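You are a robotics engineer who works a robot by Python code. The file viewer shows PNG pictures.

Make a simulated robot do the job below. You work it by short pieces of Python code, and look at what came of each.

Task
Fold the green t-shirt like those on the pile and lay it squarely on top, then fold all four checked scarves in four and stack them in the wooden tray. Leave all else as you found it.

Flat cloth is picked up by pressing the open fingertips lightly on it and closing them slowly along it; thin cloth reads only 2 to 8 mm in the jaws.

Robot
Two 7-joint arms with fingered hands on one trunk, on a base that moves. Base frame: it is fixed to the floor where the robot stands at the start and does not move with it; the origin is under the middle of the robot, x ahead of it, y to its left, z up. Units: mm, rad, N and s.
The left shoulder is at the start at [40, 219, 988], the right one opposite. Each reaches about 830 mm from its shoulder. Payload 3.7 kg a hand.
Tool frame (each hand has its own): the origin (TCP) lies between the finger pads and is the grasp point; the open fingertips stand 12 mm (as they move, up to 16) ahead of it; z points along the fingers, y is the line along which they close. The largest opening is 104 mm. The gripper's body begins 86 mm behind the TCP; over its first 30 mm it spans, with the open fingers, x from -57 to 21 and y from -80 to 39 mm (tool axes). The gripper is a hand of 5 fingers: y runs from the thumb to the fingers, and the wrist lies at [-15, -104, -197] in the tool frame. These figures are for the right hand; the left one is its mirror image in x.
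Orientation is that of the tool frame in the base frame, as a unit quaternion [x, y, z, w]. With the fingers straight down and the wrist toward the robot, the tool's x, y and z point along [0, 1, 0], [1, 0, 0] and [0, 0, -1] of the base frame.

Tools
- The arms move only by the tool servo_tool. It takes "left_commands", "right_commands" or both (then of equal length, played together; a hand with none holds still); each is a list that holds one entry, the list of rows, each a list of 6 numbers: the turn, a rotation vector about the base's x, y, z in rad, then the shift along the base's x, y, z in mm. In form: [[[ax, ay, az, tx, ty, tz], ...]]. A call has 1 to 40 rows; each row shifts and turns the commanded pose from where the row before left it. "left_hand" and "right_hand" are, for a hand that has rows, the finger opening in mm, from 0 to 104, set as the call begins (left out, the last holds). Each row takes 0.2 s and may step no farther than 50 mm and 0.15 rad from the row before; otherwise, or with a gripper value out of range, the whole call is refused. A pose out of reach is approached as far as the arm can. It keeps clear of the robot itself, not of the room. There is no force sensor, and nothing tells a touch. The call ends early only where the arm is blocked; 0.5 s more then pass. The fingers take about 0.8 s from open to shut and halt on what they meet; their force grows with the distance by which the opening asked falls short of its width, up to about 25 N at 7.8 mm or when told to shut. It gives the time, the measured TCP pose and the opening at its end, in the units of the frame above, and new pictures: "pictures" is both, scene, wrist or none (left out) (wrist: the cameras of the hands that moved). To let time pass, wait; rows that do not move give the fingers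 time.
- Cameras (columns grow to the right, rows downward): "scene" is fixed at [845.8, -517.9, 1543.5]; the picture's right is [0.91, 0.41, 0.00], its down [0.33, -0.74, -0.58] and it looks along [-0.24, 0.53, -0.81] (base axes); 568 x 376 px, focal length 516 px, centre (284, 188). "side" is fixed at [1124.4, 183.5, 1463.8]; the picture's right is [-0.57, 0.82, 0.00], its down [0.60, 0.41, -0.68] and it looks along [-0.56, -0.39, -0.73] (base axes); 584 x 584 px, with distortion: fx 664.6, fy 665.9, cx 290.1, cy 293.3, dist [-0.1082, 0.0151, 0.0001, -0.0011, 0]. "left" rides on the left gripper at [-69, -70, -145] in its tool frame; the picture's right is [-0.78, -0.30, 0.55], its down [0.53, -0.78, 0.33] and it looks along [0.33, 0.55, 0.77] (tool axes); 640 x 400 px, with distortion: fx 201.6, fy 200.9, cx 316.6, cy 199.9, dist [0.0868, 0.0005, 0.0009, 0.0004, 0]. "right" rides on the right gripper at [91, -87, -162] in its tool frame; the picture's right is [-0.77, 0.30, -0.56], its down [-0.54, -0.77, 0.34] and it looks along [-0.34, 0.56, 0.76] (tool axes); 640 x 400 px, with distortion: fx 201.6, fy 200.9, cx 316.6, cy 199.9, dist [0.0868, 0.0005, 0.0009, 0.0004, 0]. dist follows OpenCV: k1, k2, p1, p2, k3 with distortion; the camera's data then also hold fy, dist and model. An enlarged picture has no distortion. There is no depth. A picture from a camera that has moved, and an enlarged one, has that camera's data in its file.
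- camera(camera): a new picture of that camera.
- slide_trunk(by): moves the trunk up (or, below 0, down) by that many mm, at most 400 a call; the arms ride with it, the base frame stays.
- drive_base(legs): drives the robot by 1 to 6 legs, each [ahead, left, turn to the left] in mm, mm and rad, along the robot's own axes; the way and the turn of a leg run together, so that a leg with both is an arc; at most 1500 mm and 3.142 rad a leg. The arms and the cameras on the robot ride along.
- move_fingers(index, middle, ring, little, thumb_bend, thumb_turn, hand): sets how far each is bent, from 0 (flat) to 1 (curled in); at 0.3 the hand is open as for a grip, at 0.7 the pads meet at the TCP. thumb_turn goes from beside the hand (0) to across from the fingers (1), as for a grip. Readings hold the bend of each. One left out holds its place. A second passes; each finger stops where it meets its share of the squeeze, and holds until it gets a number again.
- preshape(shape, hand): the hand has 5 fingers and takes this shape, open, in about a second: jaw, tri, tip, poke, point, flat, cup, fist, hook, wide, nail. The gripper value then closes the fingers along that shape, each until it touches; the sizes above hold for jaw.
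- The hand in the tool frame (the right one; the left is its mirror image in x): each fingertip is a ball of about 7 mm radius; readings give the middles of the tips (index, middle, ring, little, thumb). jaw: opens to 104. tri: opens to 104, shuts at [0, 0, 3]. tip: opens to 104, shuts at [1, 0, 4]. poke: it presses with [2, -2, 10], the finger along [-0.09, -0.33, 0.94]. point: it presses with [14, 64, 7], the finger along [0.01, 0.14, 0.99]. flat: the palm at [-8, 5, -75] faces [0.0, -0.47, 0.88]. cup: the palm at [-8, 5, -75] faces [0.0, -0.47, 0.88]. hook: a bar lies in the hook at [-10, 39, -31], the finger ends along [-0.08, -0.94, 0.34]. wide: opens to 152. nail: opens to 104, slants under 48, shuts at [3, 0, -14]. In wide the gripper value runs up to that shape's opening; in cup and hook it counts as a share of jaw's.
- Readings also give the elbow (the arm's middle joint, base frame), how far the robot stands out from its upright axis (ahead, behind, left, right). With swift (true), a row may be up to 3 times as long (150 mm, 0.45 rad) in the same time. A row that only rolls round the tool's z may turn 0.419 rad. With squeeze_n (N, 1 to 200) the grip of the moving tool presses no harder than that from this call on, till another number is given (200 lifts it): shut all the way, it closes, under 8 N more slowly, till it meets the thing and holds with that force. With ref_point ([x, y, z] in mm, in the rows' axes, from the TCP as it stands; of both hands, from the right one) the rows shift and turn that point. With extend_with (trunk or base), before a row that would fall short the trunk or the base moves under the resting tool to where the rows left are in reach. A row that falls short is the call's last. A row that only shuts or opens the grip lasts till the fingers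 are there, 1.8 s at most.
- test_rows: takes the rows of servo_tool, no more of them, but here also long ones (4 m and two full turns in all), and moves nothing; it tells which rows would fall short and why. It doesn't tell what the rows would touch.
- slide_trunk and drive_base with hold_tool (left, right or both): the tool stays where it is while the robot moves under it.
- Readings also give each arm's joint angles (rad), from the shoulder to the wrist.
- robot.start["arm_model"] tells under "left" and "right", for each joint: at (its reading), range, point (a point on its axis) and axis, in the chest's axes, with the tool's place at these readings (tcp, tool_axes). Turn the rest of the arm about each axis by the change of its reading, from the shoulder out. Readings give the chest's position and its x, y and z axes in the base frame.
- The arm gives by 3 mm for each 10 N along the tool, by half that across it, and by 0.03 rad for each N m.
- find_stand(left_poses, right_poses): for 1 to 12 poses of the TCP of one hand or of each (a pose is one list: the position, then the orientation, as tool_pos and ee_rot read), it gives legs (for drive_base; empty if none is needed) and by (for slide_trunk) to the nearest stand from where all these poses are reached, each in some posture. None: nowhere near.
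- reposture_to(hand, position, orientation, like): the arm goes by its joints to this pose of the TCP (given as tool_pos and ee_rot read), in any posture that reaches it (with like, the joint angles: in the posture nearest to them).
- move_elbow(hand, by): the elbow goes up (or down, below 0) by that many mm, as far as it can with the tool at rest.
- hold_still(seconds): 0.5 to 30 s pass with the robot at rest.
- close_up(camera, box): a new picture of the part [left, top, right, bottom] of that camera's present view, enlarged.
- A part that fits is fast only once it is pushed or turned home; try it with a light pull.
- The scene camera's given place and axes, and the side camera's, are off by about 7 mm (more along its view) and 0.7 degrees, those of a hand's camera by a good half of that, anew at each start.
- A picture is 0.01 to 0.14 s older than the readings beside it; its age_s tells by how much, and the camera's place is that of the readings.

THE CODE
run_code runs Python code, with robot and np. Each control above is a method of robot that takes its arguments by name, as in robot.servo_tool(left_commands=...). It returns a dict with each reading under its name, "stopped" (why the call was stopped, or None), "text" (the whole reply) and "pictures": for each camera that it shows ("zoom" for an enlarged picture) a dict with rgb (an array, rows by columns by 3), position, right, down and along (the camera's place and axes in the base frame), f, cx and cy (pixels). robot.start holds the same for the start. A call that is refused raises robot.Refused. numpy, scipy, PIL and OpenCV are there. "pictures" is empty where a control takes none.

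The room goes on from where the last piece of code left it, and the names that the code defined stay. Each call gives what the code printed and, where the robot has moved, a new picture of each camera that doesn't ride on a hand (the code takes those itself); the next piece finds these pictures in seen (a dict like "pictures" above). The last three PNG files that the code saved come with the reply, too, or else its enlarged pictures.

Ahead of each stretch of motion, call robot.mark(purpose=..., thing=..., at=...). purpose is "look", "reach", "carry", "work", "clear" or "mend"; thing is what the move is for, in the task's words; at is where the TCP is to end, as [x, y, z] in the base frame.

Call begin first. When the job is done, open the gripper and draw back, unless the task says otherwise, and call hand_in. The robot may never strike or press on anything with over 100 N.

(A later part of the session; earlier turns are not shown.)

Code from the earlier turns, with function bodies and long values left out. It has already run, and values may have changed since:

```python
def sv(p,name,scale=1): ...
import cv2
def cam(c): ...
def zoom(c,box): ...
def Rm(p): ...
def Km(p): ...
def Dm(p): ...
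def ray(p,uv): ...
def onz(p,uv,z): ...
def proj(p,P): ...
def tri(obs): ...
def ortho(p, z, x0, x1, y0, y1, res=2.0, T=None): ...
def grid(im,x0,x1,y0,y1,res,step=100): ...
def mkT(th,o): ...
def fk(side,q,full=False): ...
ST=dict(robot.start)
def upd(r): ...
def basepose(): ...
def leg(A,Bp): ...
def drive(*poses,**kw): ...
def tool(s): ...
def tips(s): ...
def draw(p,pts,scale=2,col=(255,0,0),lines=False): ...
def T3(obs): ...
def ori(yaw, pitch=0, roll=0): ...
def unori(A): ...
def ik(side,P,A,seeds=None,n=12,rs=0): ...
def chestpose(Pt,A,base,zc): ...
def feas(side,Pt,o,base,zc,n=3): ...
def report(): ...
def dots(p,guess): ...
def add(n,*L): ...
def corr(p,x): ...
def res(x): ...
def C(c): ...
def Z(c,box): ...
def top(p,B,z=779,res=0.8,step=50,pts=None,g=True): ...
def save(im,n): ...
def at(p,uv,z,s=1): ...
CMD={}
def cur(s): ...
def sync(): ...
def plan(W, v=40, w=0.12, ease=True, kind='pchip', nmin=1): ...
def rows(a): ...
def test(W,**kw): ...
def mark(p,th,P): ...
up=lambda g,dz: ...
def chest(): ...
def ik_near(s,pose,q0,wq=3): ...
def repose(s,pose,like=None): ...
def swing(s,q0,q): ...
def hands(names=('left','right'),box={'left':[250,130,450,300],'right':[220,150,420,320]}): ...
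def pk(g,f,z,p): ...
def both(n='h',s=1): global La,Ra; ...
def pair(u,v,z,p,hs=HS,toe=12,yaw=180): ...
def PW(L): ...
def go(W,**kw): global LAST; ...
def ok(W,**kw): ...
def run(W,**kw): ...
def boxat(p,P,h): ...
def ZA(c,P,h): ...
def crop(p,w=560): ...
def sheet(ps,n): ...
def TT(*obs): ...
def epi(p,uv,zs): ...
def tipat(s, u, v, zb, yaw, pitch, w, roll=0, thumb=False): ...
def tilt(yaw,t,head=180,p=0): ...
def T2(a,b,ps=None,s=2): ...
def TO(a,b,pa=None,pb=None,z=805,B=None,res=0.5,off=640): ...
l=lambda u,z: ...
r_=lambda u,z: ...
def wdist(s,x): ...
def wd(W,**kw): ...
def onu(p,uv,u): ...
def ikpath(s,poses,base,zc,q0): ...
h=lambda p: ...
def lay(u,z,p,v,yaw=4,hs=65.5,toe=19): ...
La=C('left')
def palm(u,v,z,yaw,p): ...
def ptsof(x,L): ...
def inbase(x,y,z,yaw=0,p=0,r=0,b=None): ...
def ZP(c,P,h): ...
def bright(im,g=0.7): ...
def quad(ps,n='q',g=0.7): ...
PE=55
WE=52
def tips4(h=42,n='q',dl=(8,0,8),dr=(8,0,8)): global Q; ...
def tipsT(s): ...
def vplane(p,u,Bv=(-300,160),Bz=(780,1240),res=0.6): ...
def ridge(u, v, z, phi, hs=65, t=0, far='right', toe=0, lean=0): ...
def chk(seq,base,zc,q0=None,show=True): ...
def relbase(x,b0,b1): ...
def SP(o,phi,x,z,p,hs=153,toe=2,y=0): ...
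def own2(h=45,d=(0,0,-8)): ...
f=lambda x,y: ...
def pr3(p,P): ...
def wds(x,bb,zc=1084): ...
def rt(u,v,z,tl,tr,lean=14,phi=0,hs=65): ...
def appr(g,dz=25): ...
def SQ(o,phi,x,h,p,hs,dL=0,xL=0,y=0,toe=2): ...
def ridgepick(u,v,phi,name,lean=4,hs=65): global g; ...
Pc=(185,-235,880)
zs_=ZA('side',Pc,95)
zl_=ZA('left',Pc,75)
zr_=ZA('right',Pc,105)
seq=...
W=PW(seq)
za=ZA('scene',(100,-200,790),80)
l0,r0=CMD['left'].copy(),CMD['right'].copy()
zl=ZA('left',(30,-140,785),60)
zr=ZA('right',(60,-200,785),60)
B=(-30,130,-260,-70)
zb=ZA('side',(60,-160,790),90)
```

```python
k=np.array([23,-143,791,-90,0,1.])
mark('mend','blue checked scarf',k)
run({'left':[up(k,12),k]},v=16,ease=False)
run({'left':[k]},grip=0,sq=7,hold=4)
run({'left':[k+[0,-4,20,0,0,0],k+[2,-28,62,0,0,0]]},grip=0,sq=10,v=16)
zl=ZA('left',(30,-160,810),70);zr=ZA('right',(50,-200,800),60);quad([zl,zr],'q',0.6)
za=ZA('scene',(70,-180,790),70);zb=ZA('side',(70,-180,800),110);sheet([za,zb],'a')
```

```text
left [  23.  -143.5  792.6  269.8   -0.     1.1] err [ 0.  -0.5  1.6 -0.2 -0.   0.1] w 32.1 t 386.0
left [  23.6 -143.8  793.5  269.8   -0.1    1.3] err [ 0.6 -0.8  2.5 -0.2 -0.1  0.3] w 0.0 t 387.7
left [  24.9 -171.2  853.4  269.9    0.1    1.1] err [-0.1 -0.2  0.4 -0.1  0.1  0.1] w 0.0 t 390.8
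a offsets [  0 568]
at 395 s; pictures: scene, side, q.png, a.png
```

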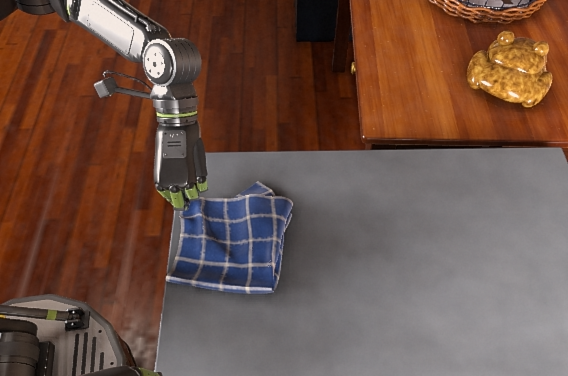

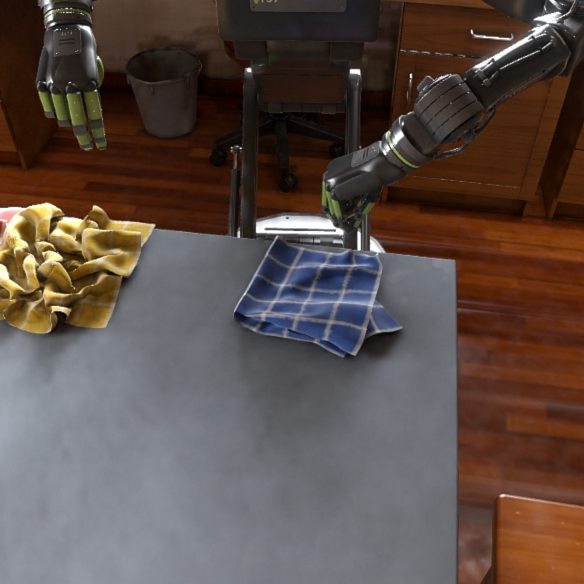

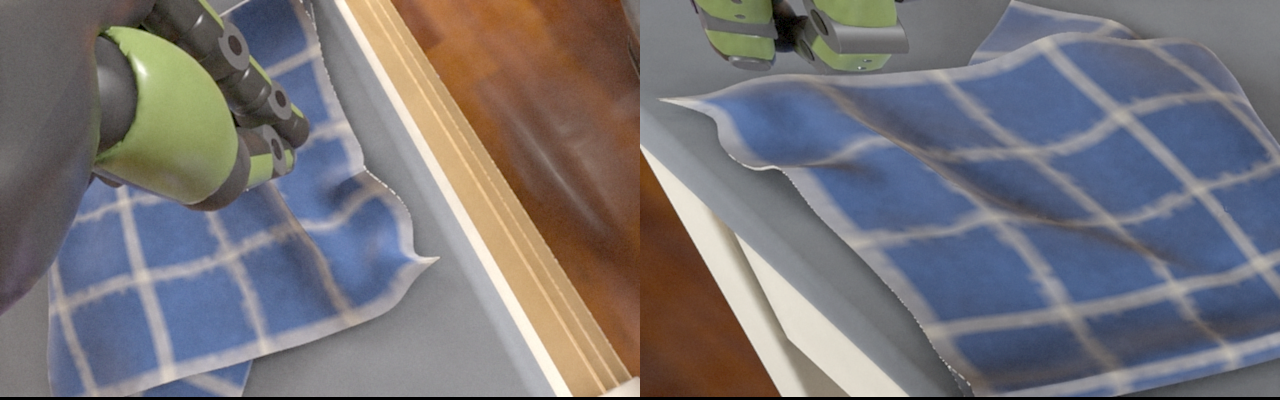

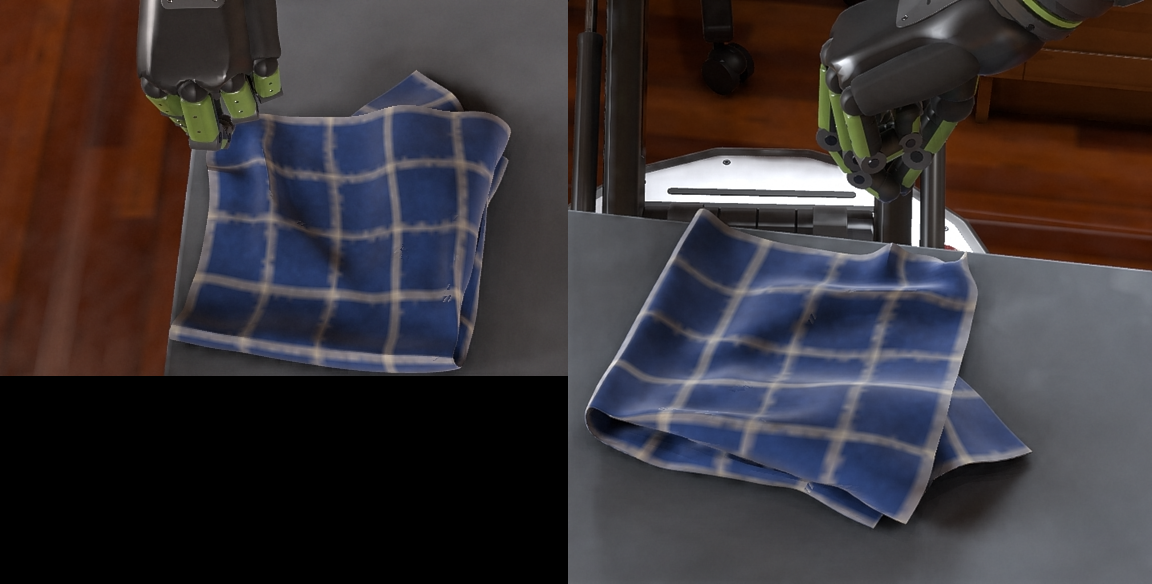

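```python
B=(-30,130,-260,-70)
save(np.hstack([bright(top(zl,B,z=781,res=0.3,step=25)),bright(top(zb,B,z=781,res=0.3,step=25))]),'o')
print(TT((zl,(437,258)),(zr,(20,99))),TT((zl,(365,170)),(zr,(140,169))),TT((zl,(345,317)),(zr,(178,84))))
```

```text
(array([   6.7, -128.6,  785.7]), [0.8, 0.8]) (array([  15.3, -169.9,  792.9]), [1.4, 1.4]) (array([  51.1, -124.7,  782.9]), [0.8, 0.8])
at 395 s; pictures: o.png
```

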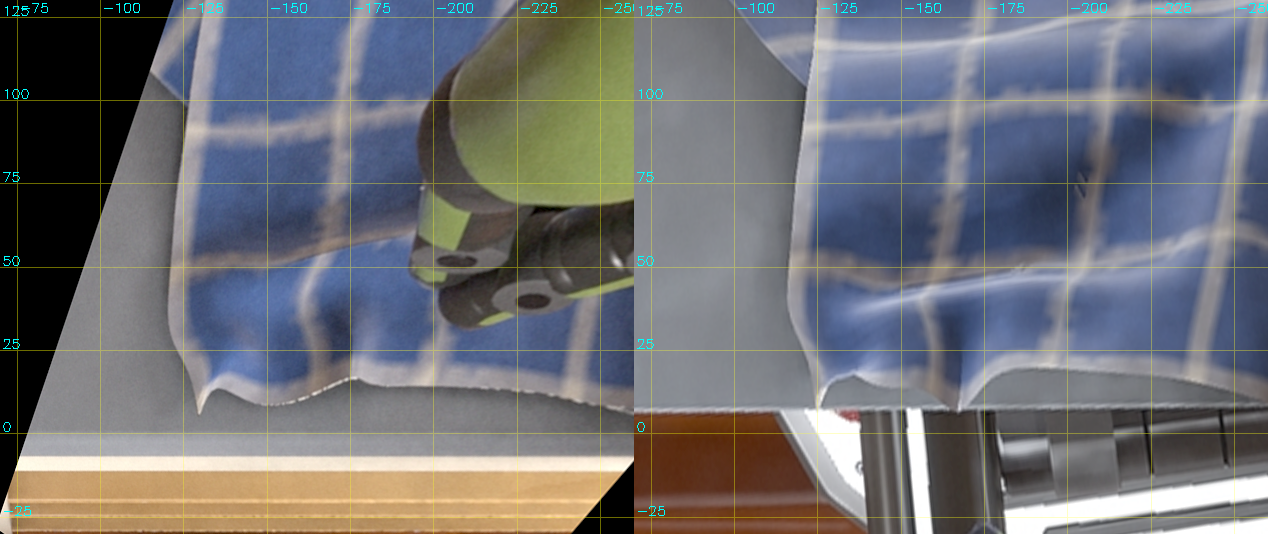

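```python
gk=tipat('right',28,-146,776.5,180,-48,WE,thumb=True);print(gk)
Lw=[np.array([5,-70,900,-60,10,0]),np.array([-15,20,880,-25,28,0]),np.array([-30,45,835,-14,42,0]),np.array([-32,48,822,-14,46,0])]
Rw=[np.array([15,-400,950,70,-2,0]),np.array([8,-250,905,135,-22,0]),gk+[2,-12,70,-6,6,0],up(gk,18)]
W={'left':Lw+[Lw[-1]]*2,'right':Rw+[gk,gk+[-30,0,0,0,0,0]]};wd(W,w=0.14);print(ok(W,w=0.14))
o=ikpath('right',[cur('right')]+list(plan(W)['right']),basepose(),1086,ST['right_joint angles'])
for x in o[::4]+[o[-1]]: print(round(x[0],1),x[1].round(2),x[2][3].round())
```

```text
[   3.4 -146.   761.1  180.   -48.     0. ]
left wrist dist 335 478
right wrist dist 311 521
True
0.0 [ 1.6  1.3 -1.4  2.2  1.2 -1.2  0.8] [ 138. -520.   10.]
0.0 [ 1.6  1.2 -1.4  2.1  1.4 -1.1  0.5] [ 161. -511.   10.]
0.0 [ 1.6  1.  -1.4  2.   1.7 -1.1  0. ] [ 218. -481.    8.]
0.0 [ 1.6  0.8 -1.4  1.8  1.8 -1.3 -0.4] [ 284. -421.    6.]
0.0 [ 1.6  0.5 -1.4  1.5  1.9 -1.4 -0.8] [ 333. -337.    9.]
0.0 [ 1.6  0.2 -1.5  1.3  1.8 -1.6 -1.1] [ 355. -250.   12.]
0.0 [ 1.6 -0.1 -1.6  1.2  1.6 -1.5 -1.4] [ 354. -180.    7.]
0.0 [ 1.5 -0.2 -1.8  1.3  1.3 -1.3 -1.5] [ 346. -147.  -38.]
0.0 [ 1.5 -0.2 -1.8  1.4  1.3 -1.3 -1.4] [ 346. -146.  -38.]
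at 398 s; pictures: scene, side
```

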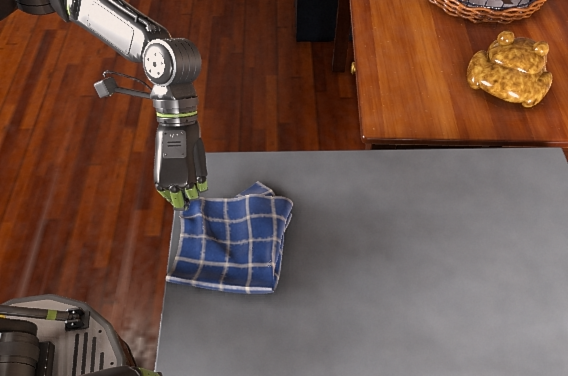

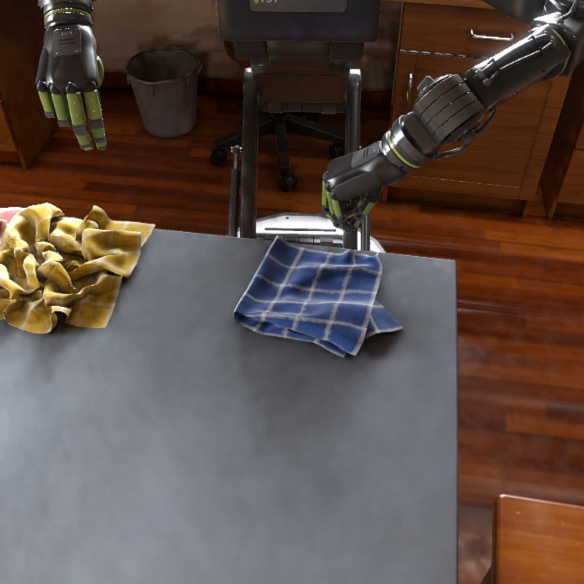

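```python
mark('mend','blue checked scarf',gk)
run({'left':Lw,'right':Rw},grip=WE,w=0.14)
dk=gk+[-28,0,0,0,0,0]
run({'right':[gk,dk]},v=9,ease=False)
pr=cur('right')[:3]+[12,0,8]
Q=[ZA('right',pr,48),ZA('left',pr,45),ZA('scene',pr+[30,0,0],50),ZA('right',pr+[20,-30,0],90)];quad(Q,'q',0.6);print(tipsT('right'))
```

```text
left [-31.4  48.6 822.3 -14.2  45.7   0. ] err [ 0.6  0.6  0.3 -0.2 -0.3  0. ] w 50.6 t 405.6
right [   4.  -146.7  779.2  180.2  -47.9    0.5] err [ 0.7 -0.7  0.1  0.2  0.1  0.5] w 51.4 t 405.6
right [ -23.7 -147.4  761.6  180.   -48.     0.4] err [ 0.9 -1.4  0.5  0.  -0.   0.4] w 53.3 t 407.2
[[ -43. -156.  734.]
 [ -43. -139.  734.]
 [   2. -148.  786.]]
at 407 s; pictures: scene, side, q.png
```

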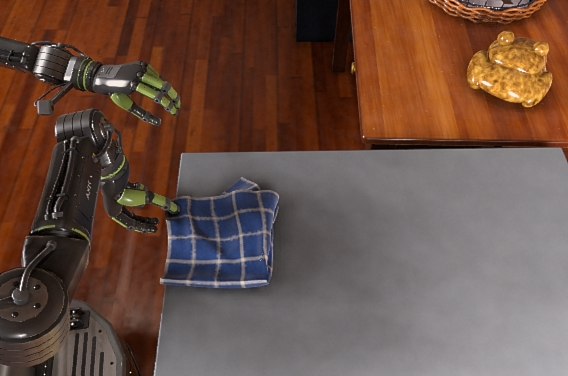

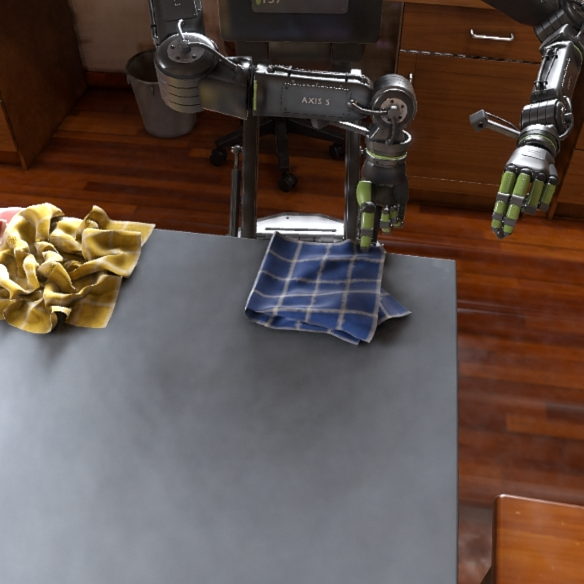

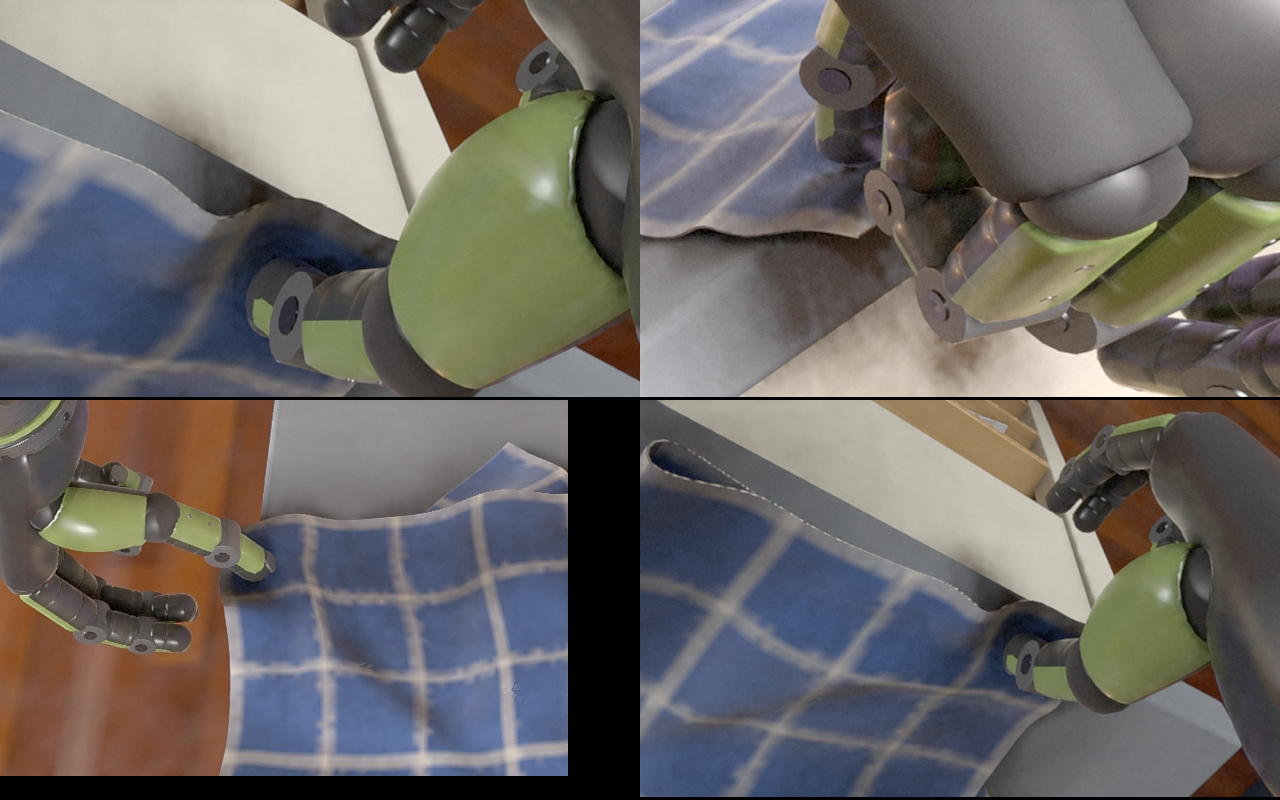

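```python
k1=tipat('right',1,-146,777.5,180,-55,22,thumb=True)
k2=np.array([-11,-146,787,180,-55,0.])
mark('mend','blue checked scarf',k2)
run({'right':[k1]},grip=22,sq=7,v=12,ease=False,hold=1)
run({'right':[k2]},grip=0,sq=7,hold=3,v=16,ease=False)
pr=cur('right')[:3]
Q=[ZA('right',pr,36),ZA('left',pr,36),ZA('scene',pr+[10,0,0],35),ZA('side',pr+[10,0,0],45)];quad(Q[:2],'q',0.6);sheet(Q[2:],'a');print(tipsT('right'))
```

```text
right [ -11.3 -147.2  771.6  180.2  -54.9    0.2] err [ 0.8 -1.2  0.   0.2  0.1  0.2] w 27.1 t 408.3
right [  -9.6 -146.9  786.5  180.2  -54.9    0.2] err [ 1.4 -0.9 -0.5  0.2  0.1  0.2] w 0.0 t 409.8
a offsets [  0 568]
[[  -8. -155.  782.]
 [  -7. -139.  782.]
 [  -1. -146.  793.]]
at 411 s; pictures: scene, side, q.png, a.png
```

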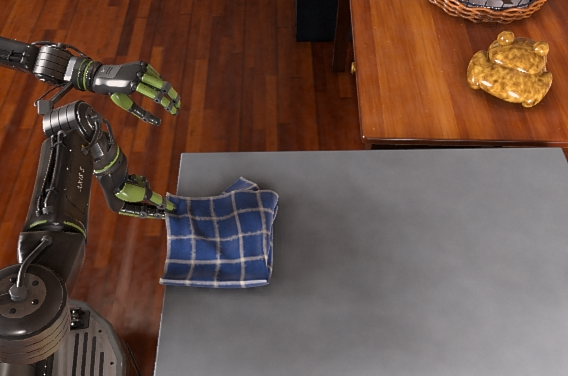

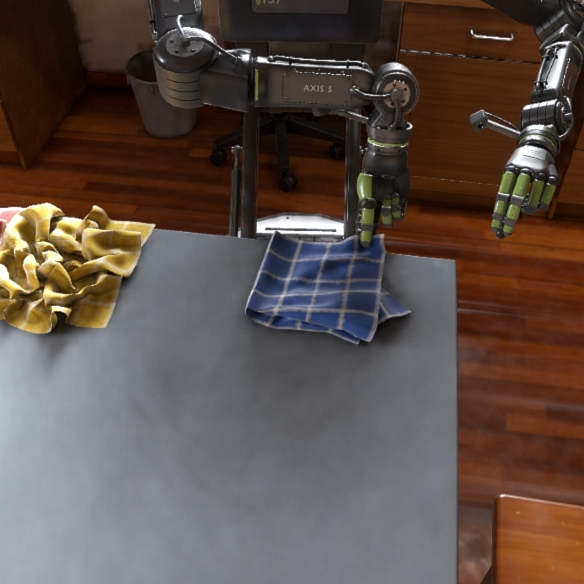

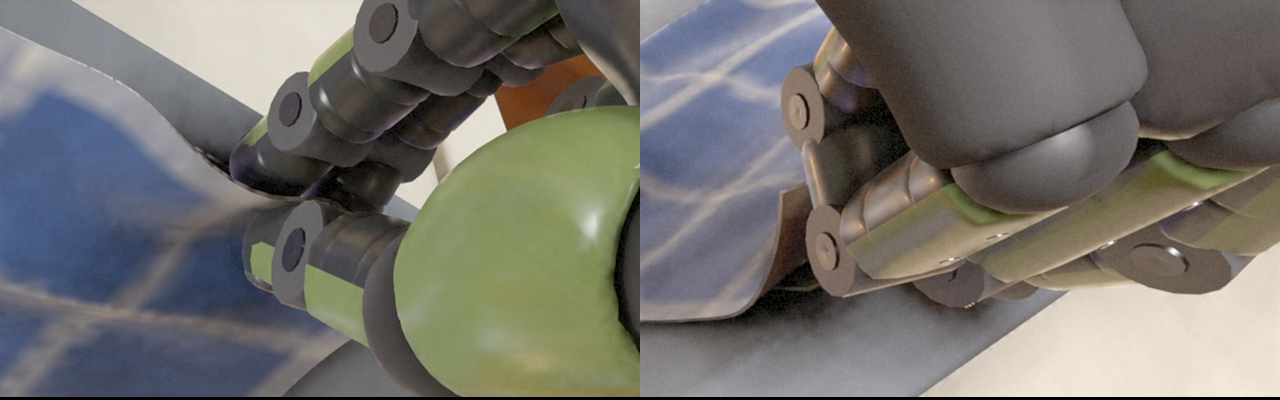

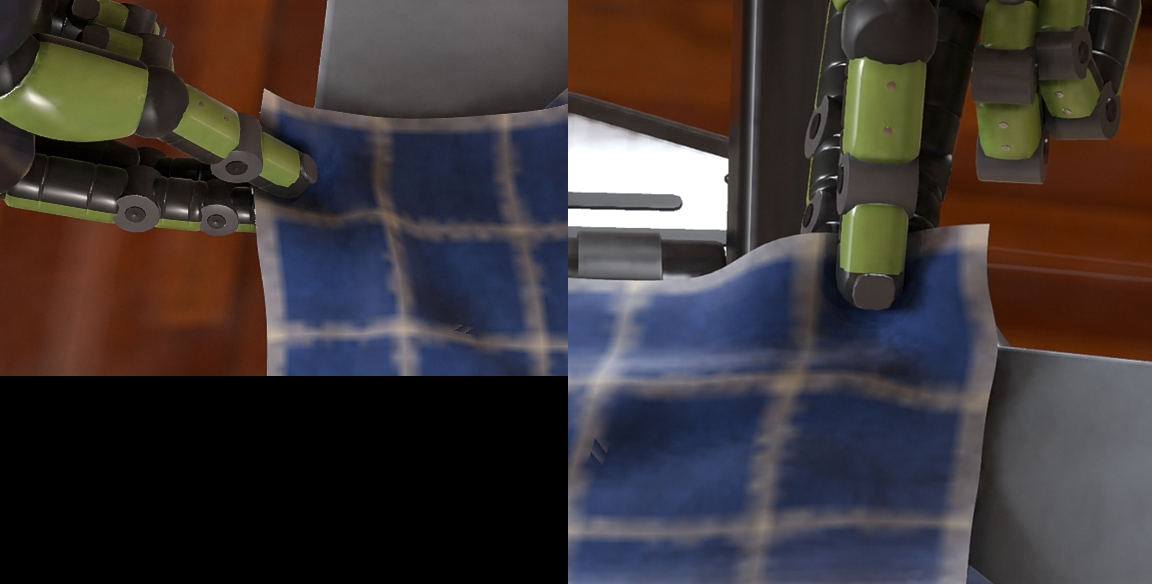

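```python
Rw=[np.array([-6,-152,808,176,-50,0]),np.array([5,-205,862,145,-32,-14]),np.array([15,-275,905,100,-8,-22])]
mark('mend','blue checked scarf',Rw[-1])
run({'right':Rw},grip=0,sq=10,v=24,w=0.14)
zl=ZA('left',(20,-170,790),60);zr=ZA('right',(30,-200,800),100);quad([zl,zr],'q',0.6)
za=ZA('scene',(70,-200,790),80);zb=ZA('side',(70,-200,820),125);sheet([za,zb],'a')
```

```text
right [  16.  -276.4  904.5  100.1   -7.8  -21.9] err [ 1.  -1.4 -0.5  0.1  0.2  0.1] w 0.0 t 414.5
a offsets [  0 568]
at 415 s; pictures: scene, side, q.png, a.png
```

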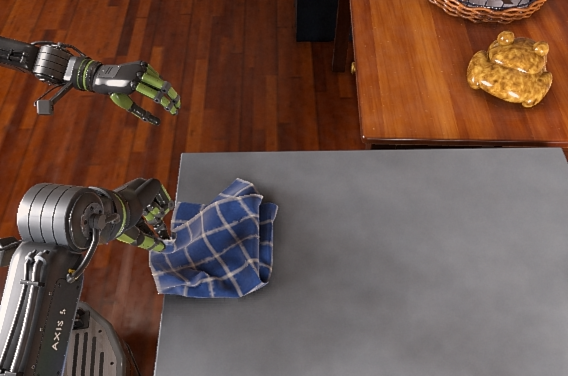

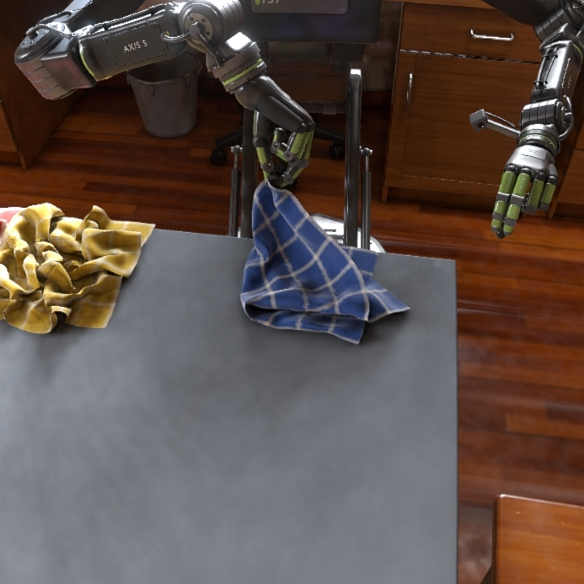

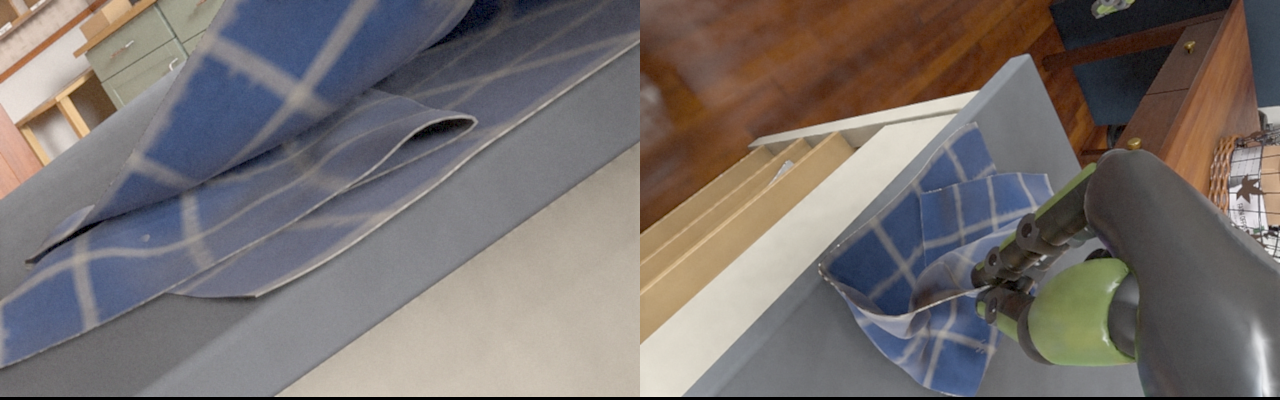

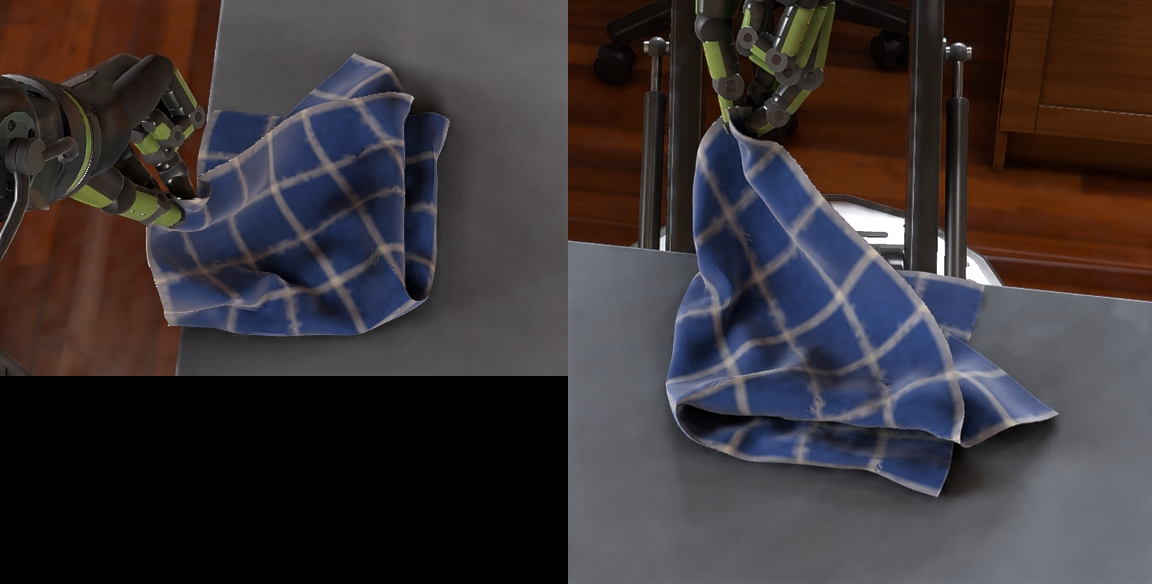

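```python
print(TT((zl,(255,297)),(zr,(335,124))),TT((zb,(416,286)),(zr,(335,124))))
B=(-30,130,-260,-70)
save(np.hstack([bright(top(zr,B,z=780,res=0.3,step=25)),bright(top(za,B,z=780,res=0.3,step=25))]),'o')
```

```text
(array([   6.5, -127.6,  782.2]), [1.4, 1.4]) (array([   6.9, -125.1,  778.4]), [0.6, 0.6])
at 415 s; pictures: o.png
```

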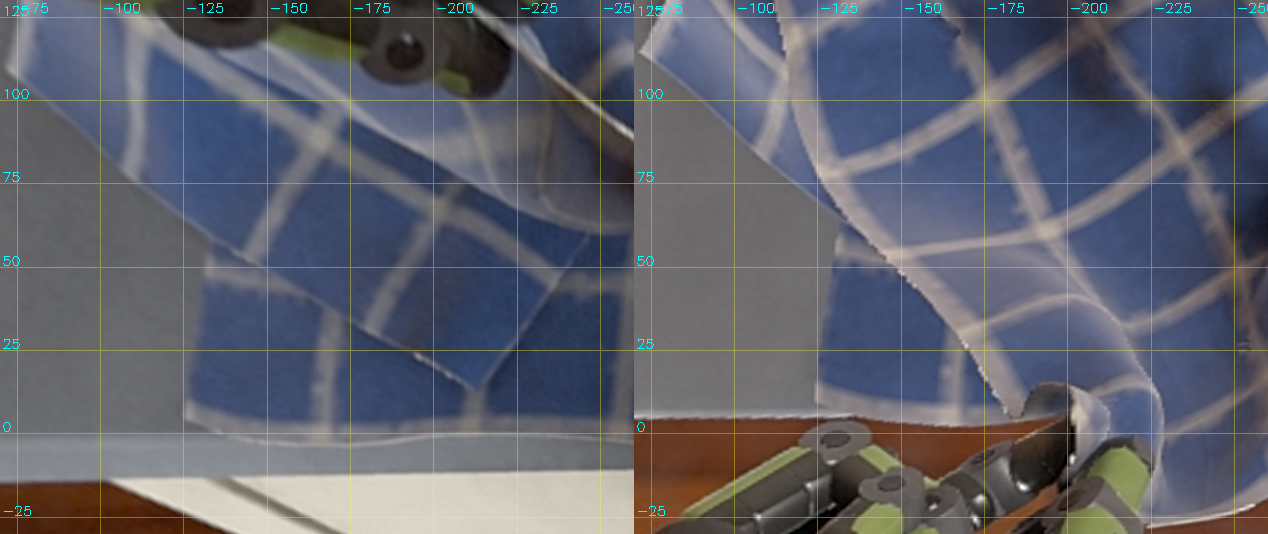

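```python
def edgeclose(sp,name):
    # sp: {side:(v,yaw)}; fingers rest on the cloth at the table edge
    s1={s:[tipat(s,1,v,777.5,y,PE,22)] for s,(v,y) in sp.items()}
    s2={s:[np.array([-10.5,s1[s][0][1],790 if s=='left' else 787,y,PE,0.])] for s,(v,y) in sp.items()}
    run(s1,grip=22,sq=7,v=12,ease=False,hold=1)
    run(s2,grip=0,sq=7,hold=3,v=16,ease=False)
gl=tipat('left',19,-148,776.5,-8,PE,WE);dl=gl+[-18,0,0,0,0,0]
mark('mend','blue checked scarf',dl)
run({'left':[np.array([-22,-45,828,-11,48,0]),up(gl,42)+[-2,8,0,0,-3,0],up(gl,18)],
     'right':[np.array([18,-325,898,65,8,-12]),np.array([20,-360,885,32,22,-3]),np.array([20,-375,875,15,30,0])]},grip={'left':WE},v=30,w=0.14)
run({'left':[gl,dl]},v=9,ease=False)
tips4(dr=(0,0,0))
```

```text
left [  -3.2 -147.3  780.2   -8.2   54.9    0.2] err [ 0.4  0.   0.3 -0.2 -0.1  0.2] w 50.6 t 418.7
right [  20.7 -375.2  874.6   14.9   29.9   -0. ] err [ 0.7 -0.2 -0.4 -0.1 -0.1 -0. ] w 0.0 t 418.7
left [ -21.4 -146.3  763.8   -8.2   55.2    0.3] err [ 0.2  1.   1.9 -0.2  0.2  0.3] w 52.7 t 420.0
at 420 s; pictures: scene, side, q.png
```

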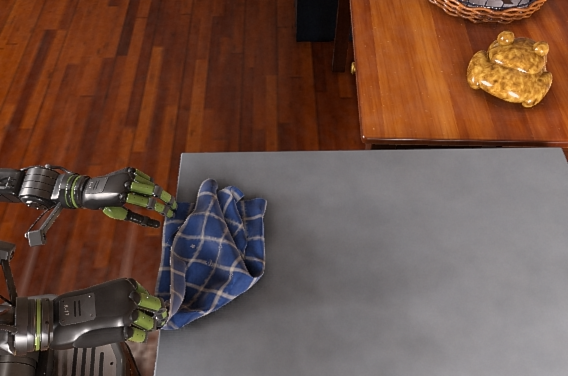

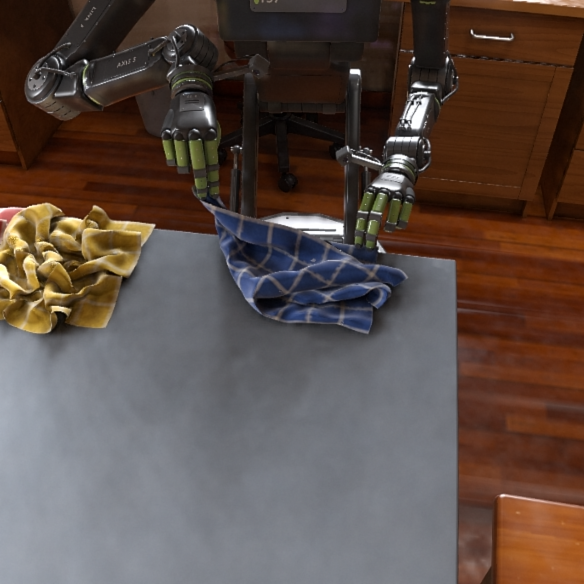

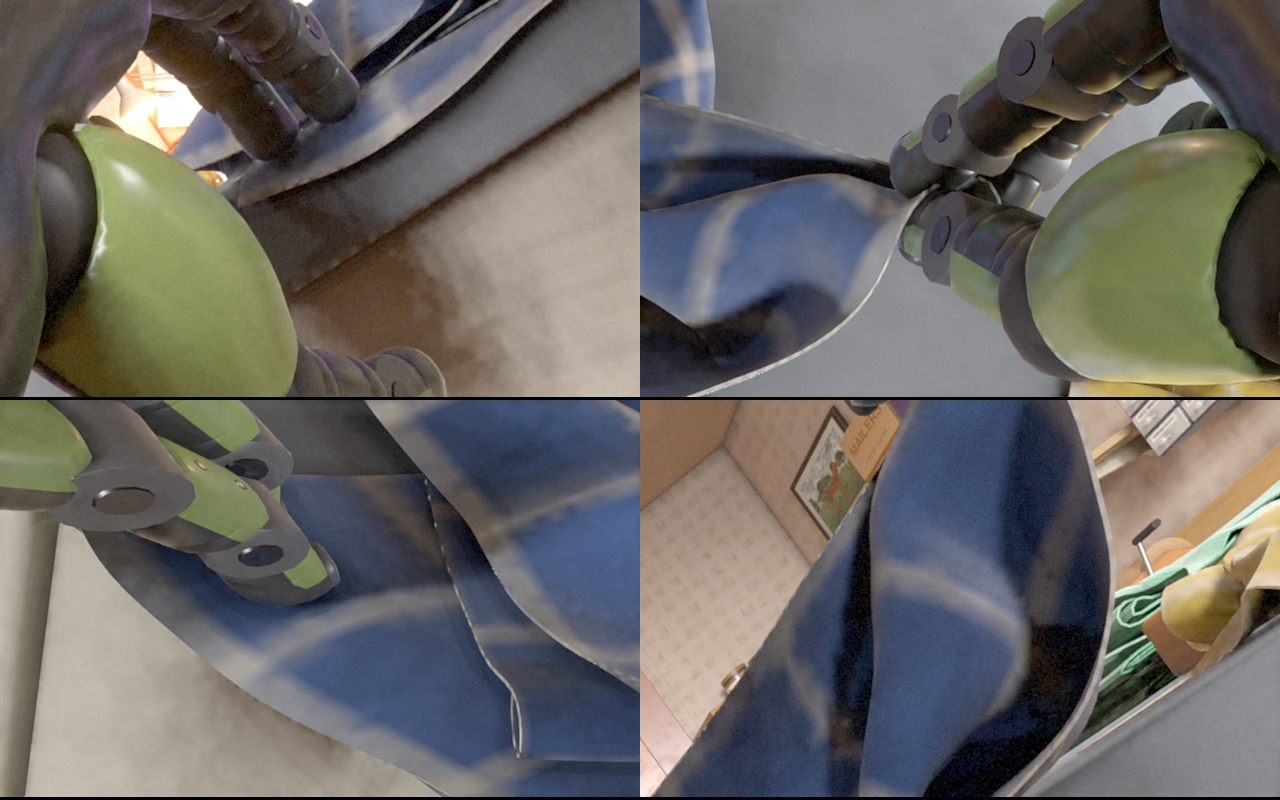

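```python
edgeclose({'left':(-148,-8)},'blue checked scarf')
tips4(h=36,dl=(0,0,0),dr=(0,0,0));print(tipsT('left'))
```

```text
left [ -13.2 -148.1  775.6   -8.1   55.     0.1] err [-0.1  0.5  0.5 -0.1  0.   0.1] w 26.7 t 421.3
left [ -10.1 -148.   790.2   -8.3   55.     0.3] err [ 0.4  0.5  0.2 -0.3 -0.   0.3] w 0.0 t 422.9
[[  -5. -159.  791.]
 [  -0. -142.  791.]
 [ -10. -148.  781.]]
at 424 s; pictures: scene, side, q.png
```

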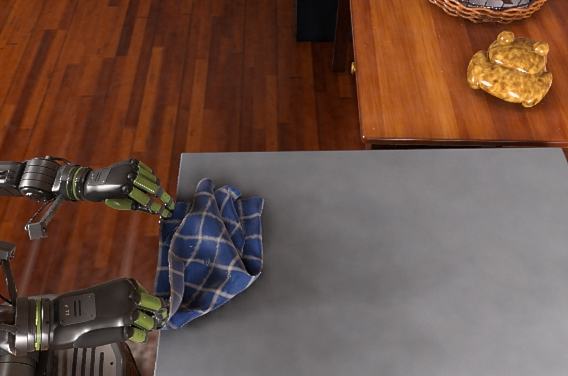

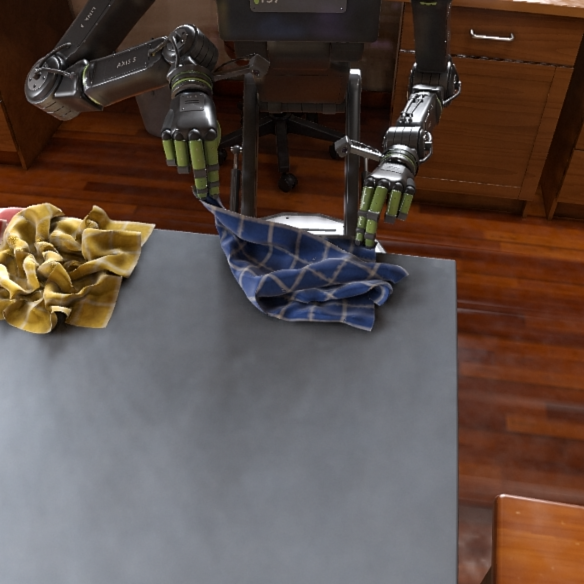

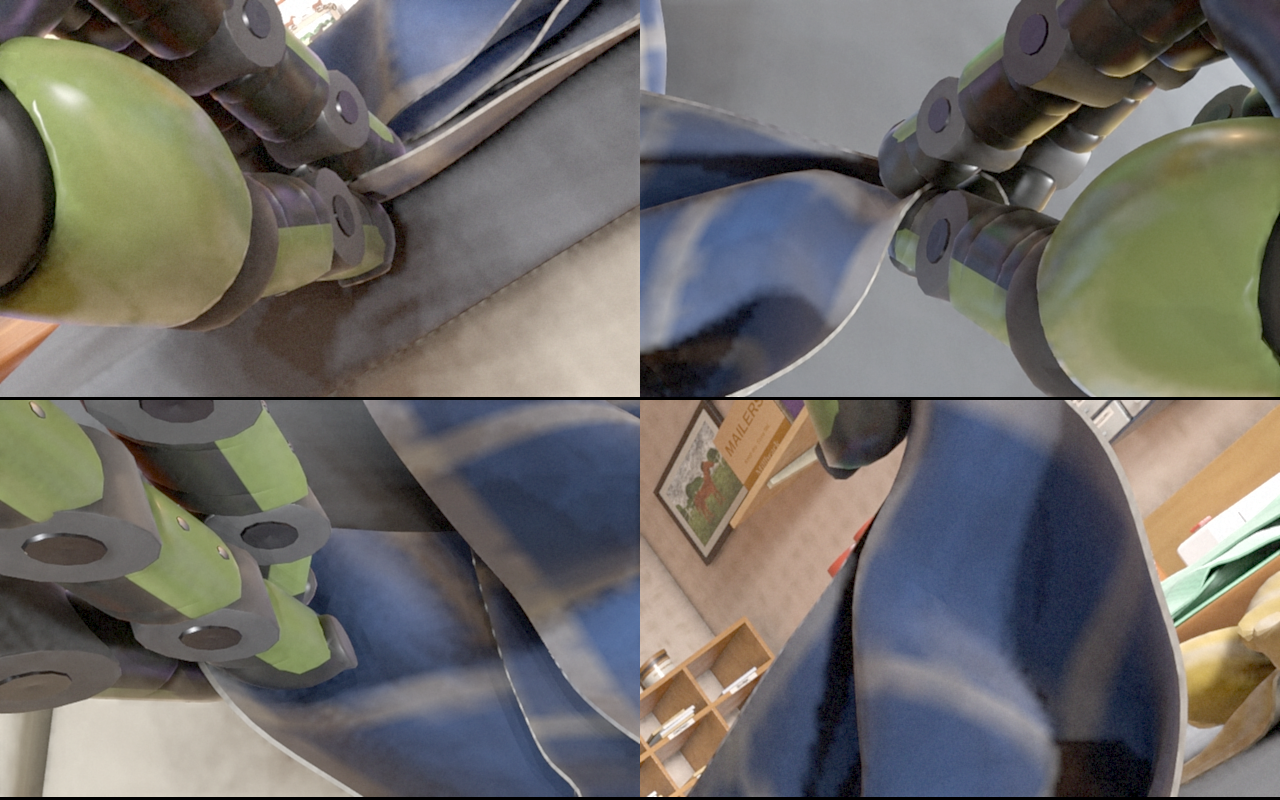

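```python
Ls=[CMD['left']+[3,0,10,0,0,0],(30,-143,870,-8,43,0),(70,-133,975,-6,30,0),(75,-127,1080,-3,22,0),(60,-126,1172,-2,20,0)]
Rs=[CMD['right']+[1,-2,2,0,0,0],(32,-395,900,11,30,0),(70,-415,978,7,27,0),(75,-423,1078,3,20,0),(60,-425,1169,2,18,0)]
mark('work','blue checked scarf',Ls[-1])
run({'left':Ls,'right':Rs},grip=0,sq=10,v=30)
both();a=C('scene');b=C('side')
save(vplane(b,60,Bv=(-520,-40),Bz=(760,1200)),'o')
```

```text
left [  59.6 -126.  1172.2   -2.2   20.3    0. ] err [-0.4  0.   0.2 -0.2  0.3  0. ] w 0.0 t 428.3
right [  60.7 -425.9 1169.2    2.1   17.9    0.1] err [ 0.7 -0.9  0.2  0.1 -0.1  0.1] w 0.0 t 428.3
at 430 s; pictures: scene, side, h.png, o.png
```

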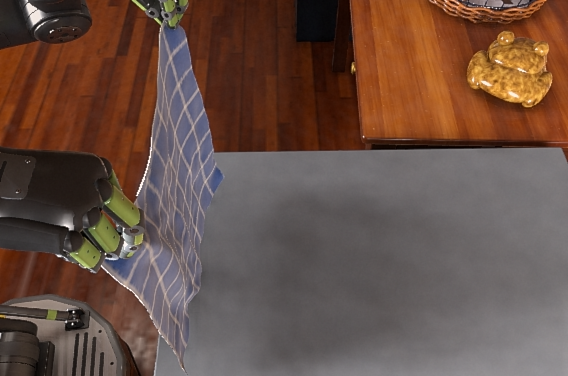

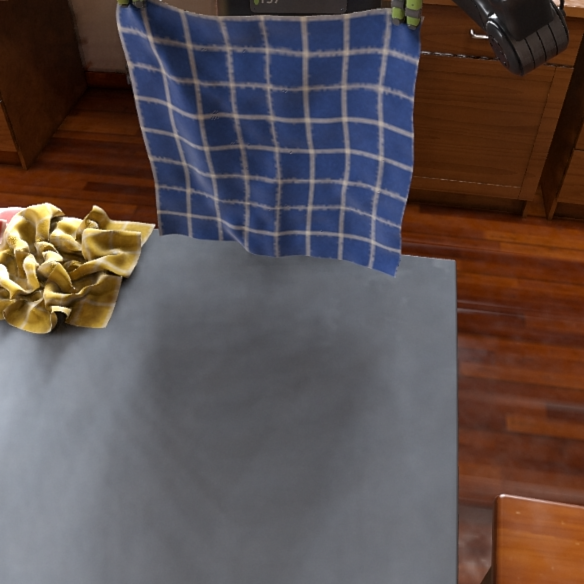

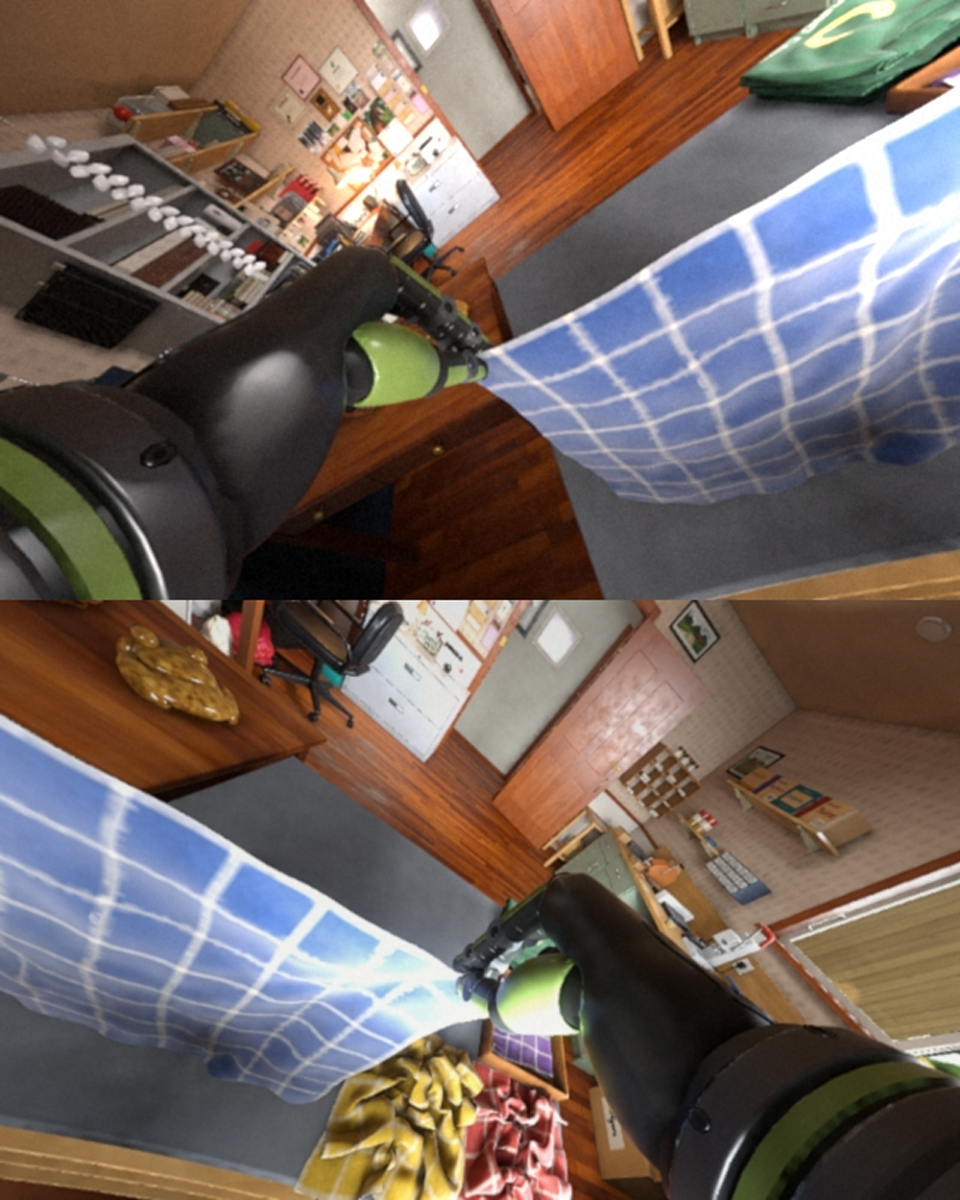

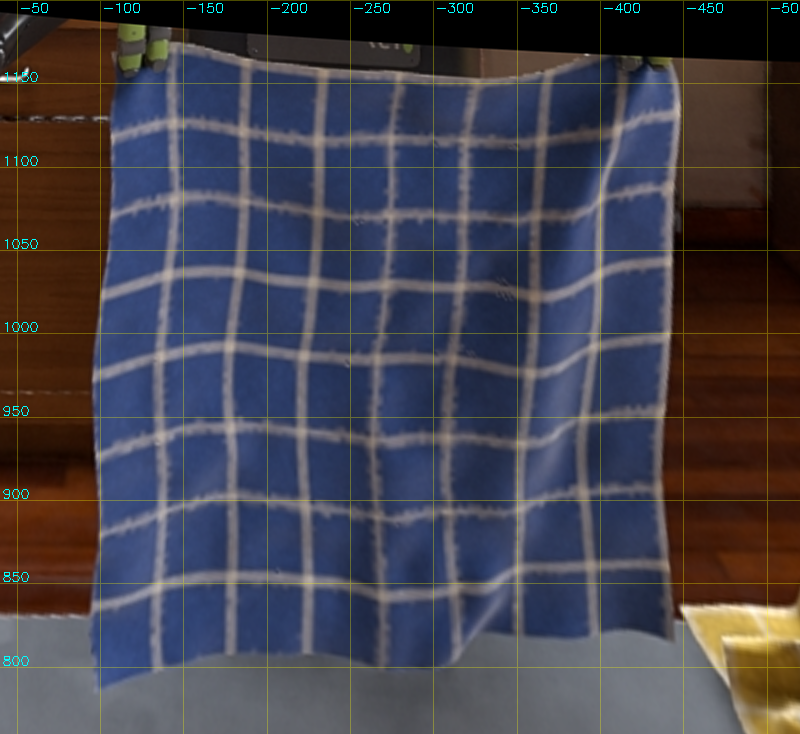

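```python
print('BL',TT((a,(224,177)),(b,(394,276))));print('BR',TT((a,(187,372)),(b,(160,236))))
Q=[ZA('left',cur('left')[:3]+[0,0,-10],45),ZA('right',cur('right')[:3]+[0,0,-10],45),ZA('scene',cur('right')[:3]+[0,0,-20],45),ZA('scene',cur('left')[:3]+[0,0,-20],35)];quad(Q,'q',0.8)
```

```text
BL (array([  94.9, -100.2,  820.8]), [0.5, 0.5])
BR (array([  64.4, -438.2,  820.9]), [3.1, 3.1])
at 430 s; pictures: q.png
```

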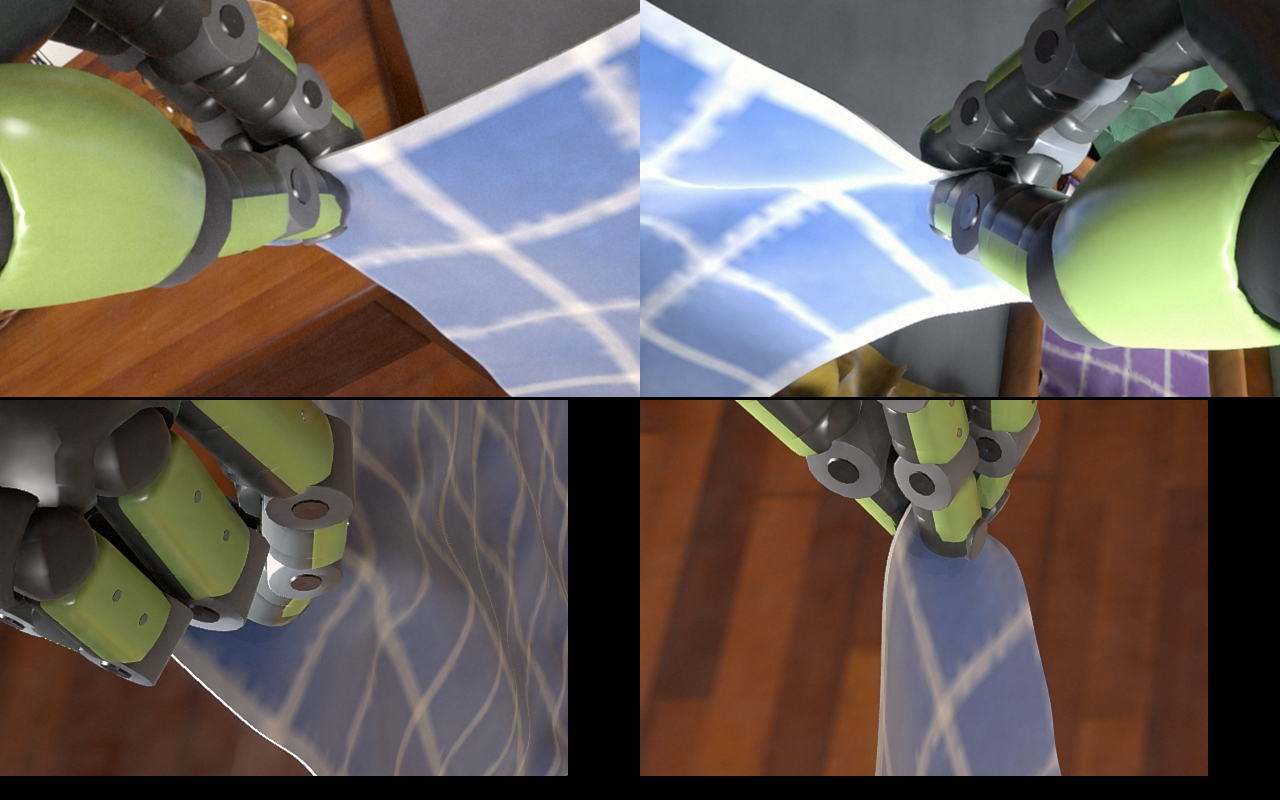

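```python
o2=(30,-274);hs=150
L=[SQ(o2,0,-12,372,18,hs),SQ(o2,0,-20,348,18,hs),SQ(o2,0,30,322,20,hs),SQ(o2,0,108,266,24,hs),SQ(o2,0,180,208,28,hs),SQ(o2,0,230,168,30,hs)]
W=PW(L);wd(W,v=24)
mark('work','blue checked scarf',L[-1][0])
run(W,v=24)
a=C('scene');b=C('side');B=(-20,300,-500,-50)
save(np.vstack([top(a,B,z=780,res=0.6),top(b,B,z=780,res=0.6)]),'o')
```

```text
left wrist dist 349 511
right wrist dist 313 461
left [ 261.  -124.   948.5   -2.1   30.1    0. ] err [ 1.  -0.  -0.5 -0.1  0.1  0. ] w 0.0 t 434.4
right [ 261.7 -424.5  945.9    2.    30.    -0. ] err [ 1.7 -0.5 -0.1 -0.   0.  -0. ] w 0.0 t 434.4
at 435 s; pictures: scene, side, o.png
```

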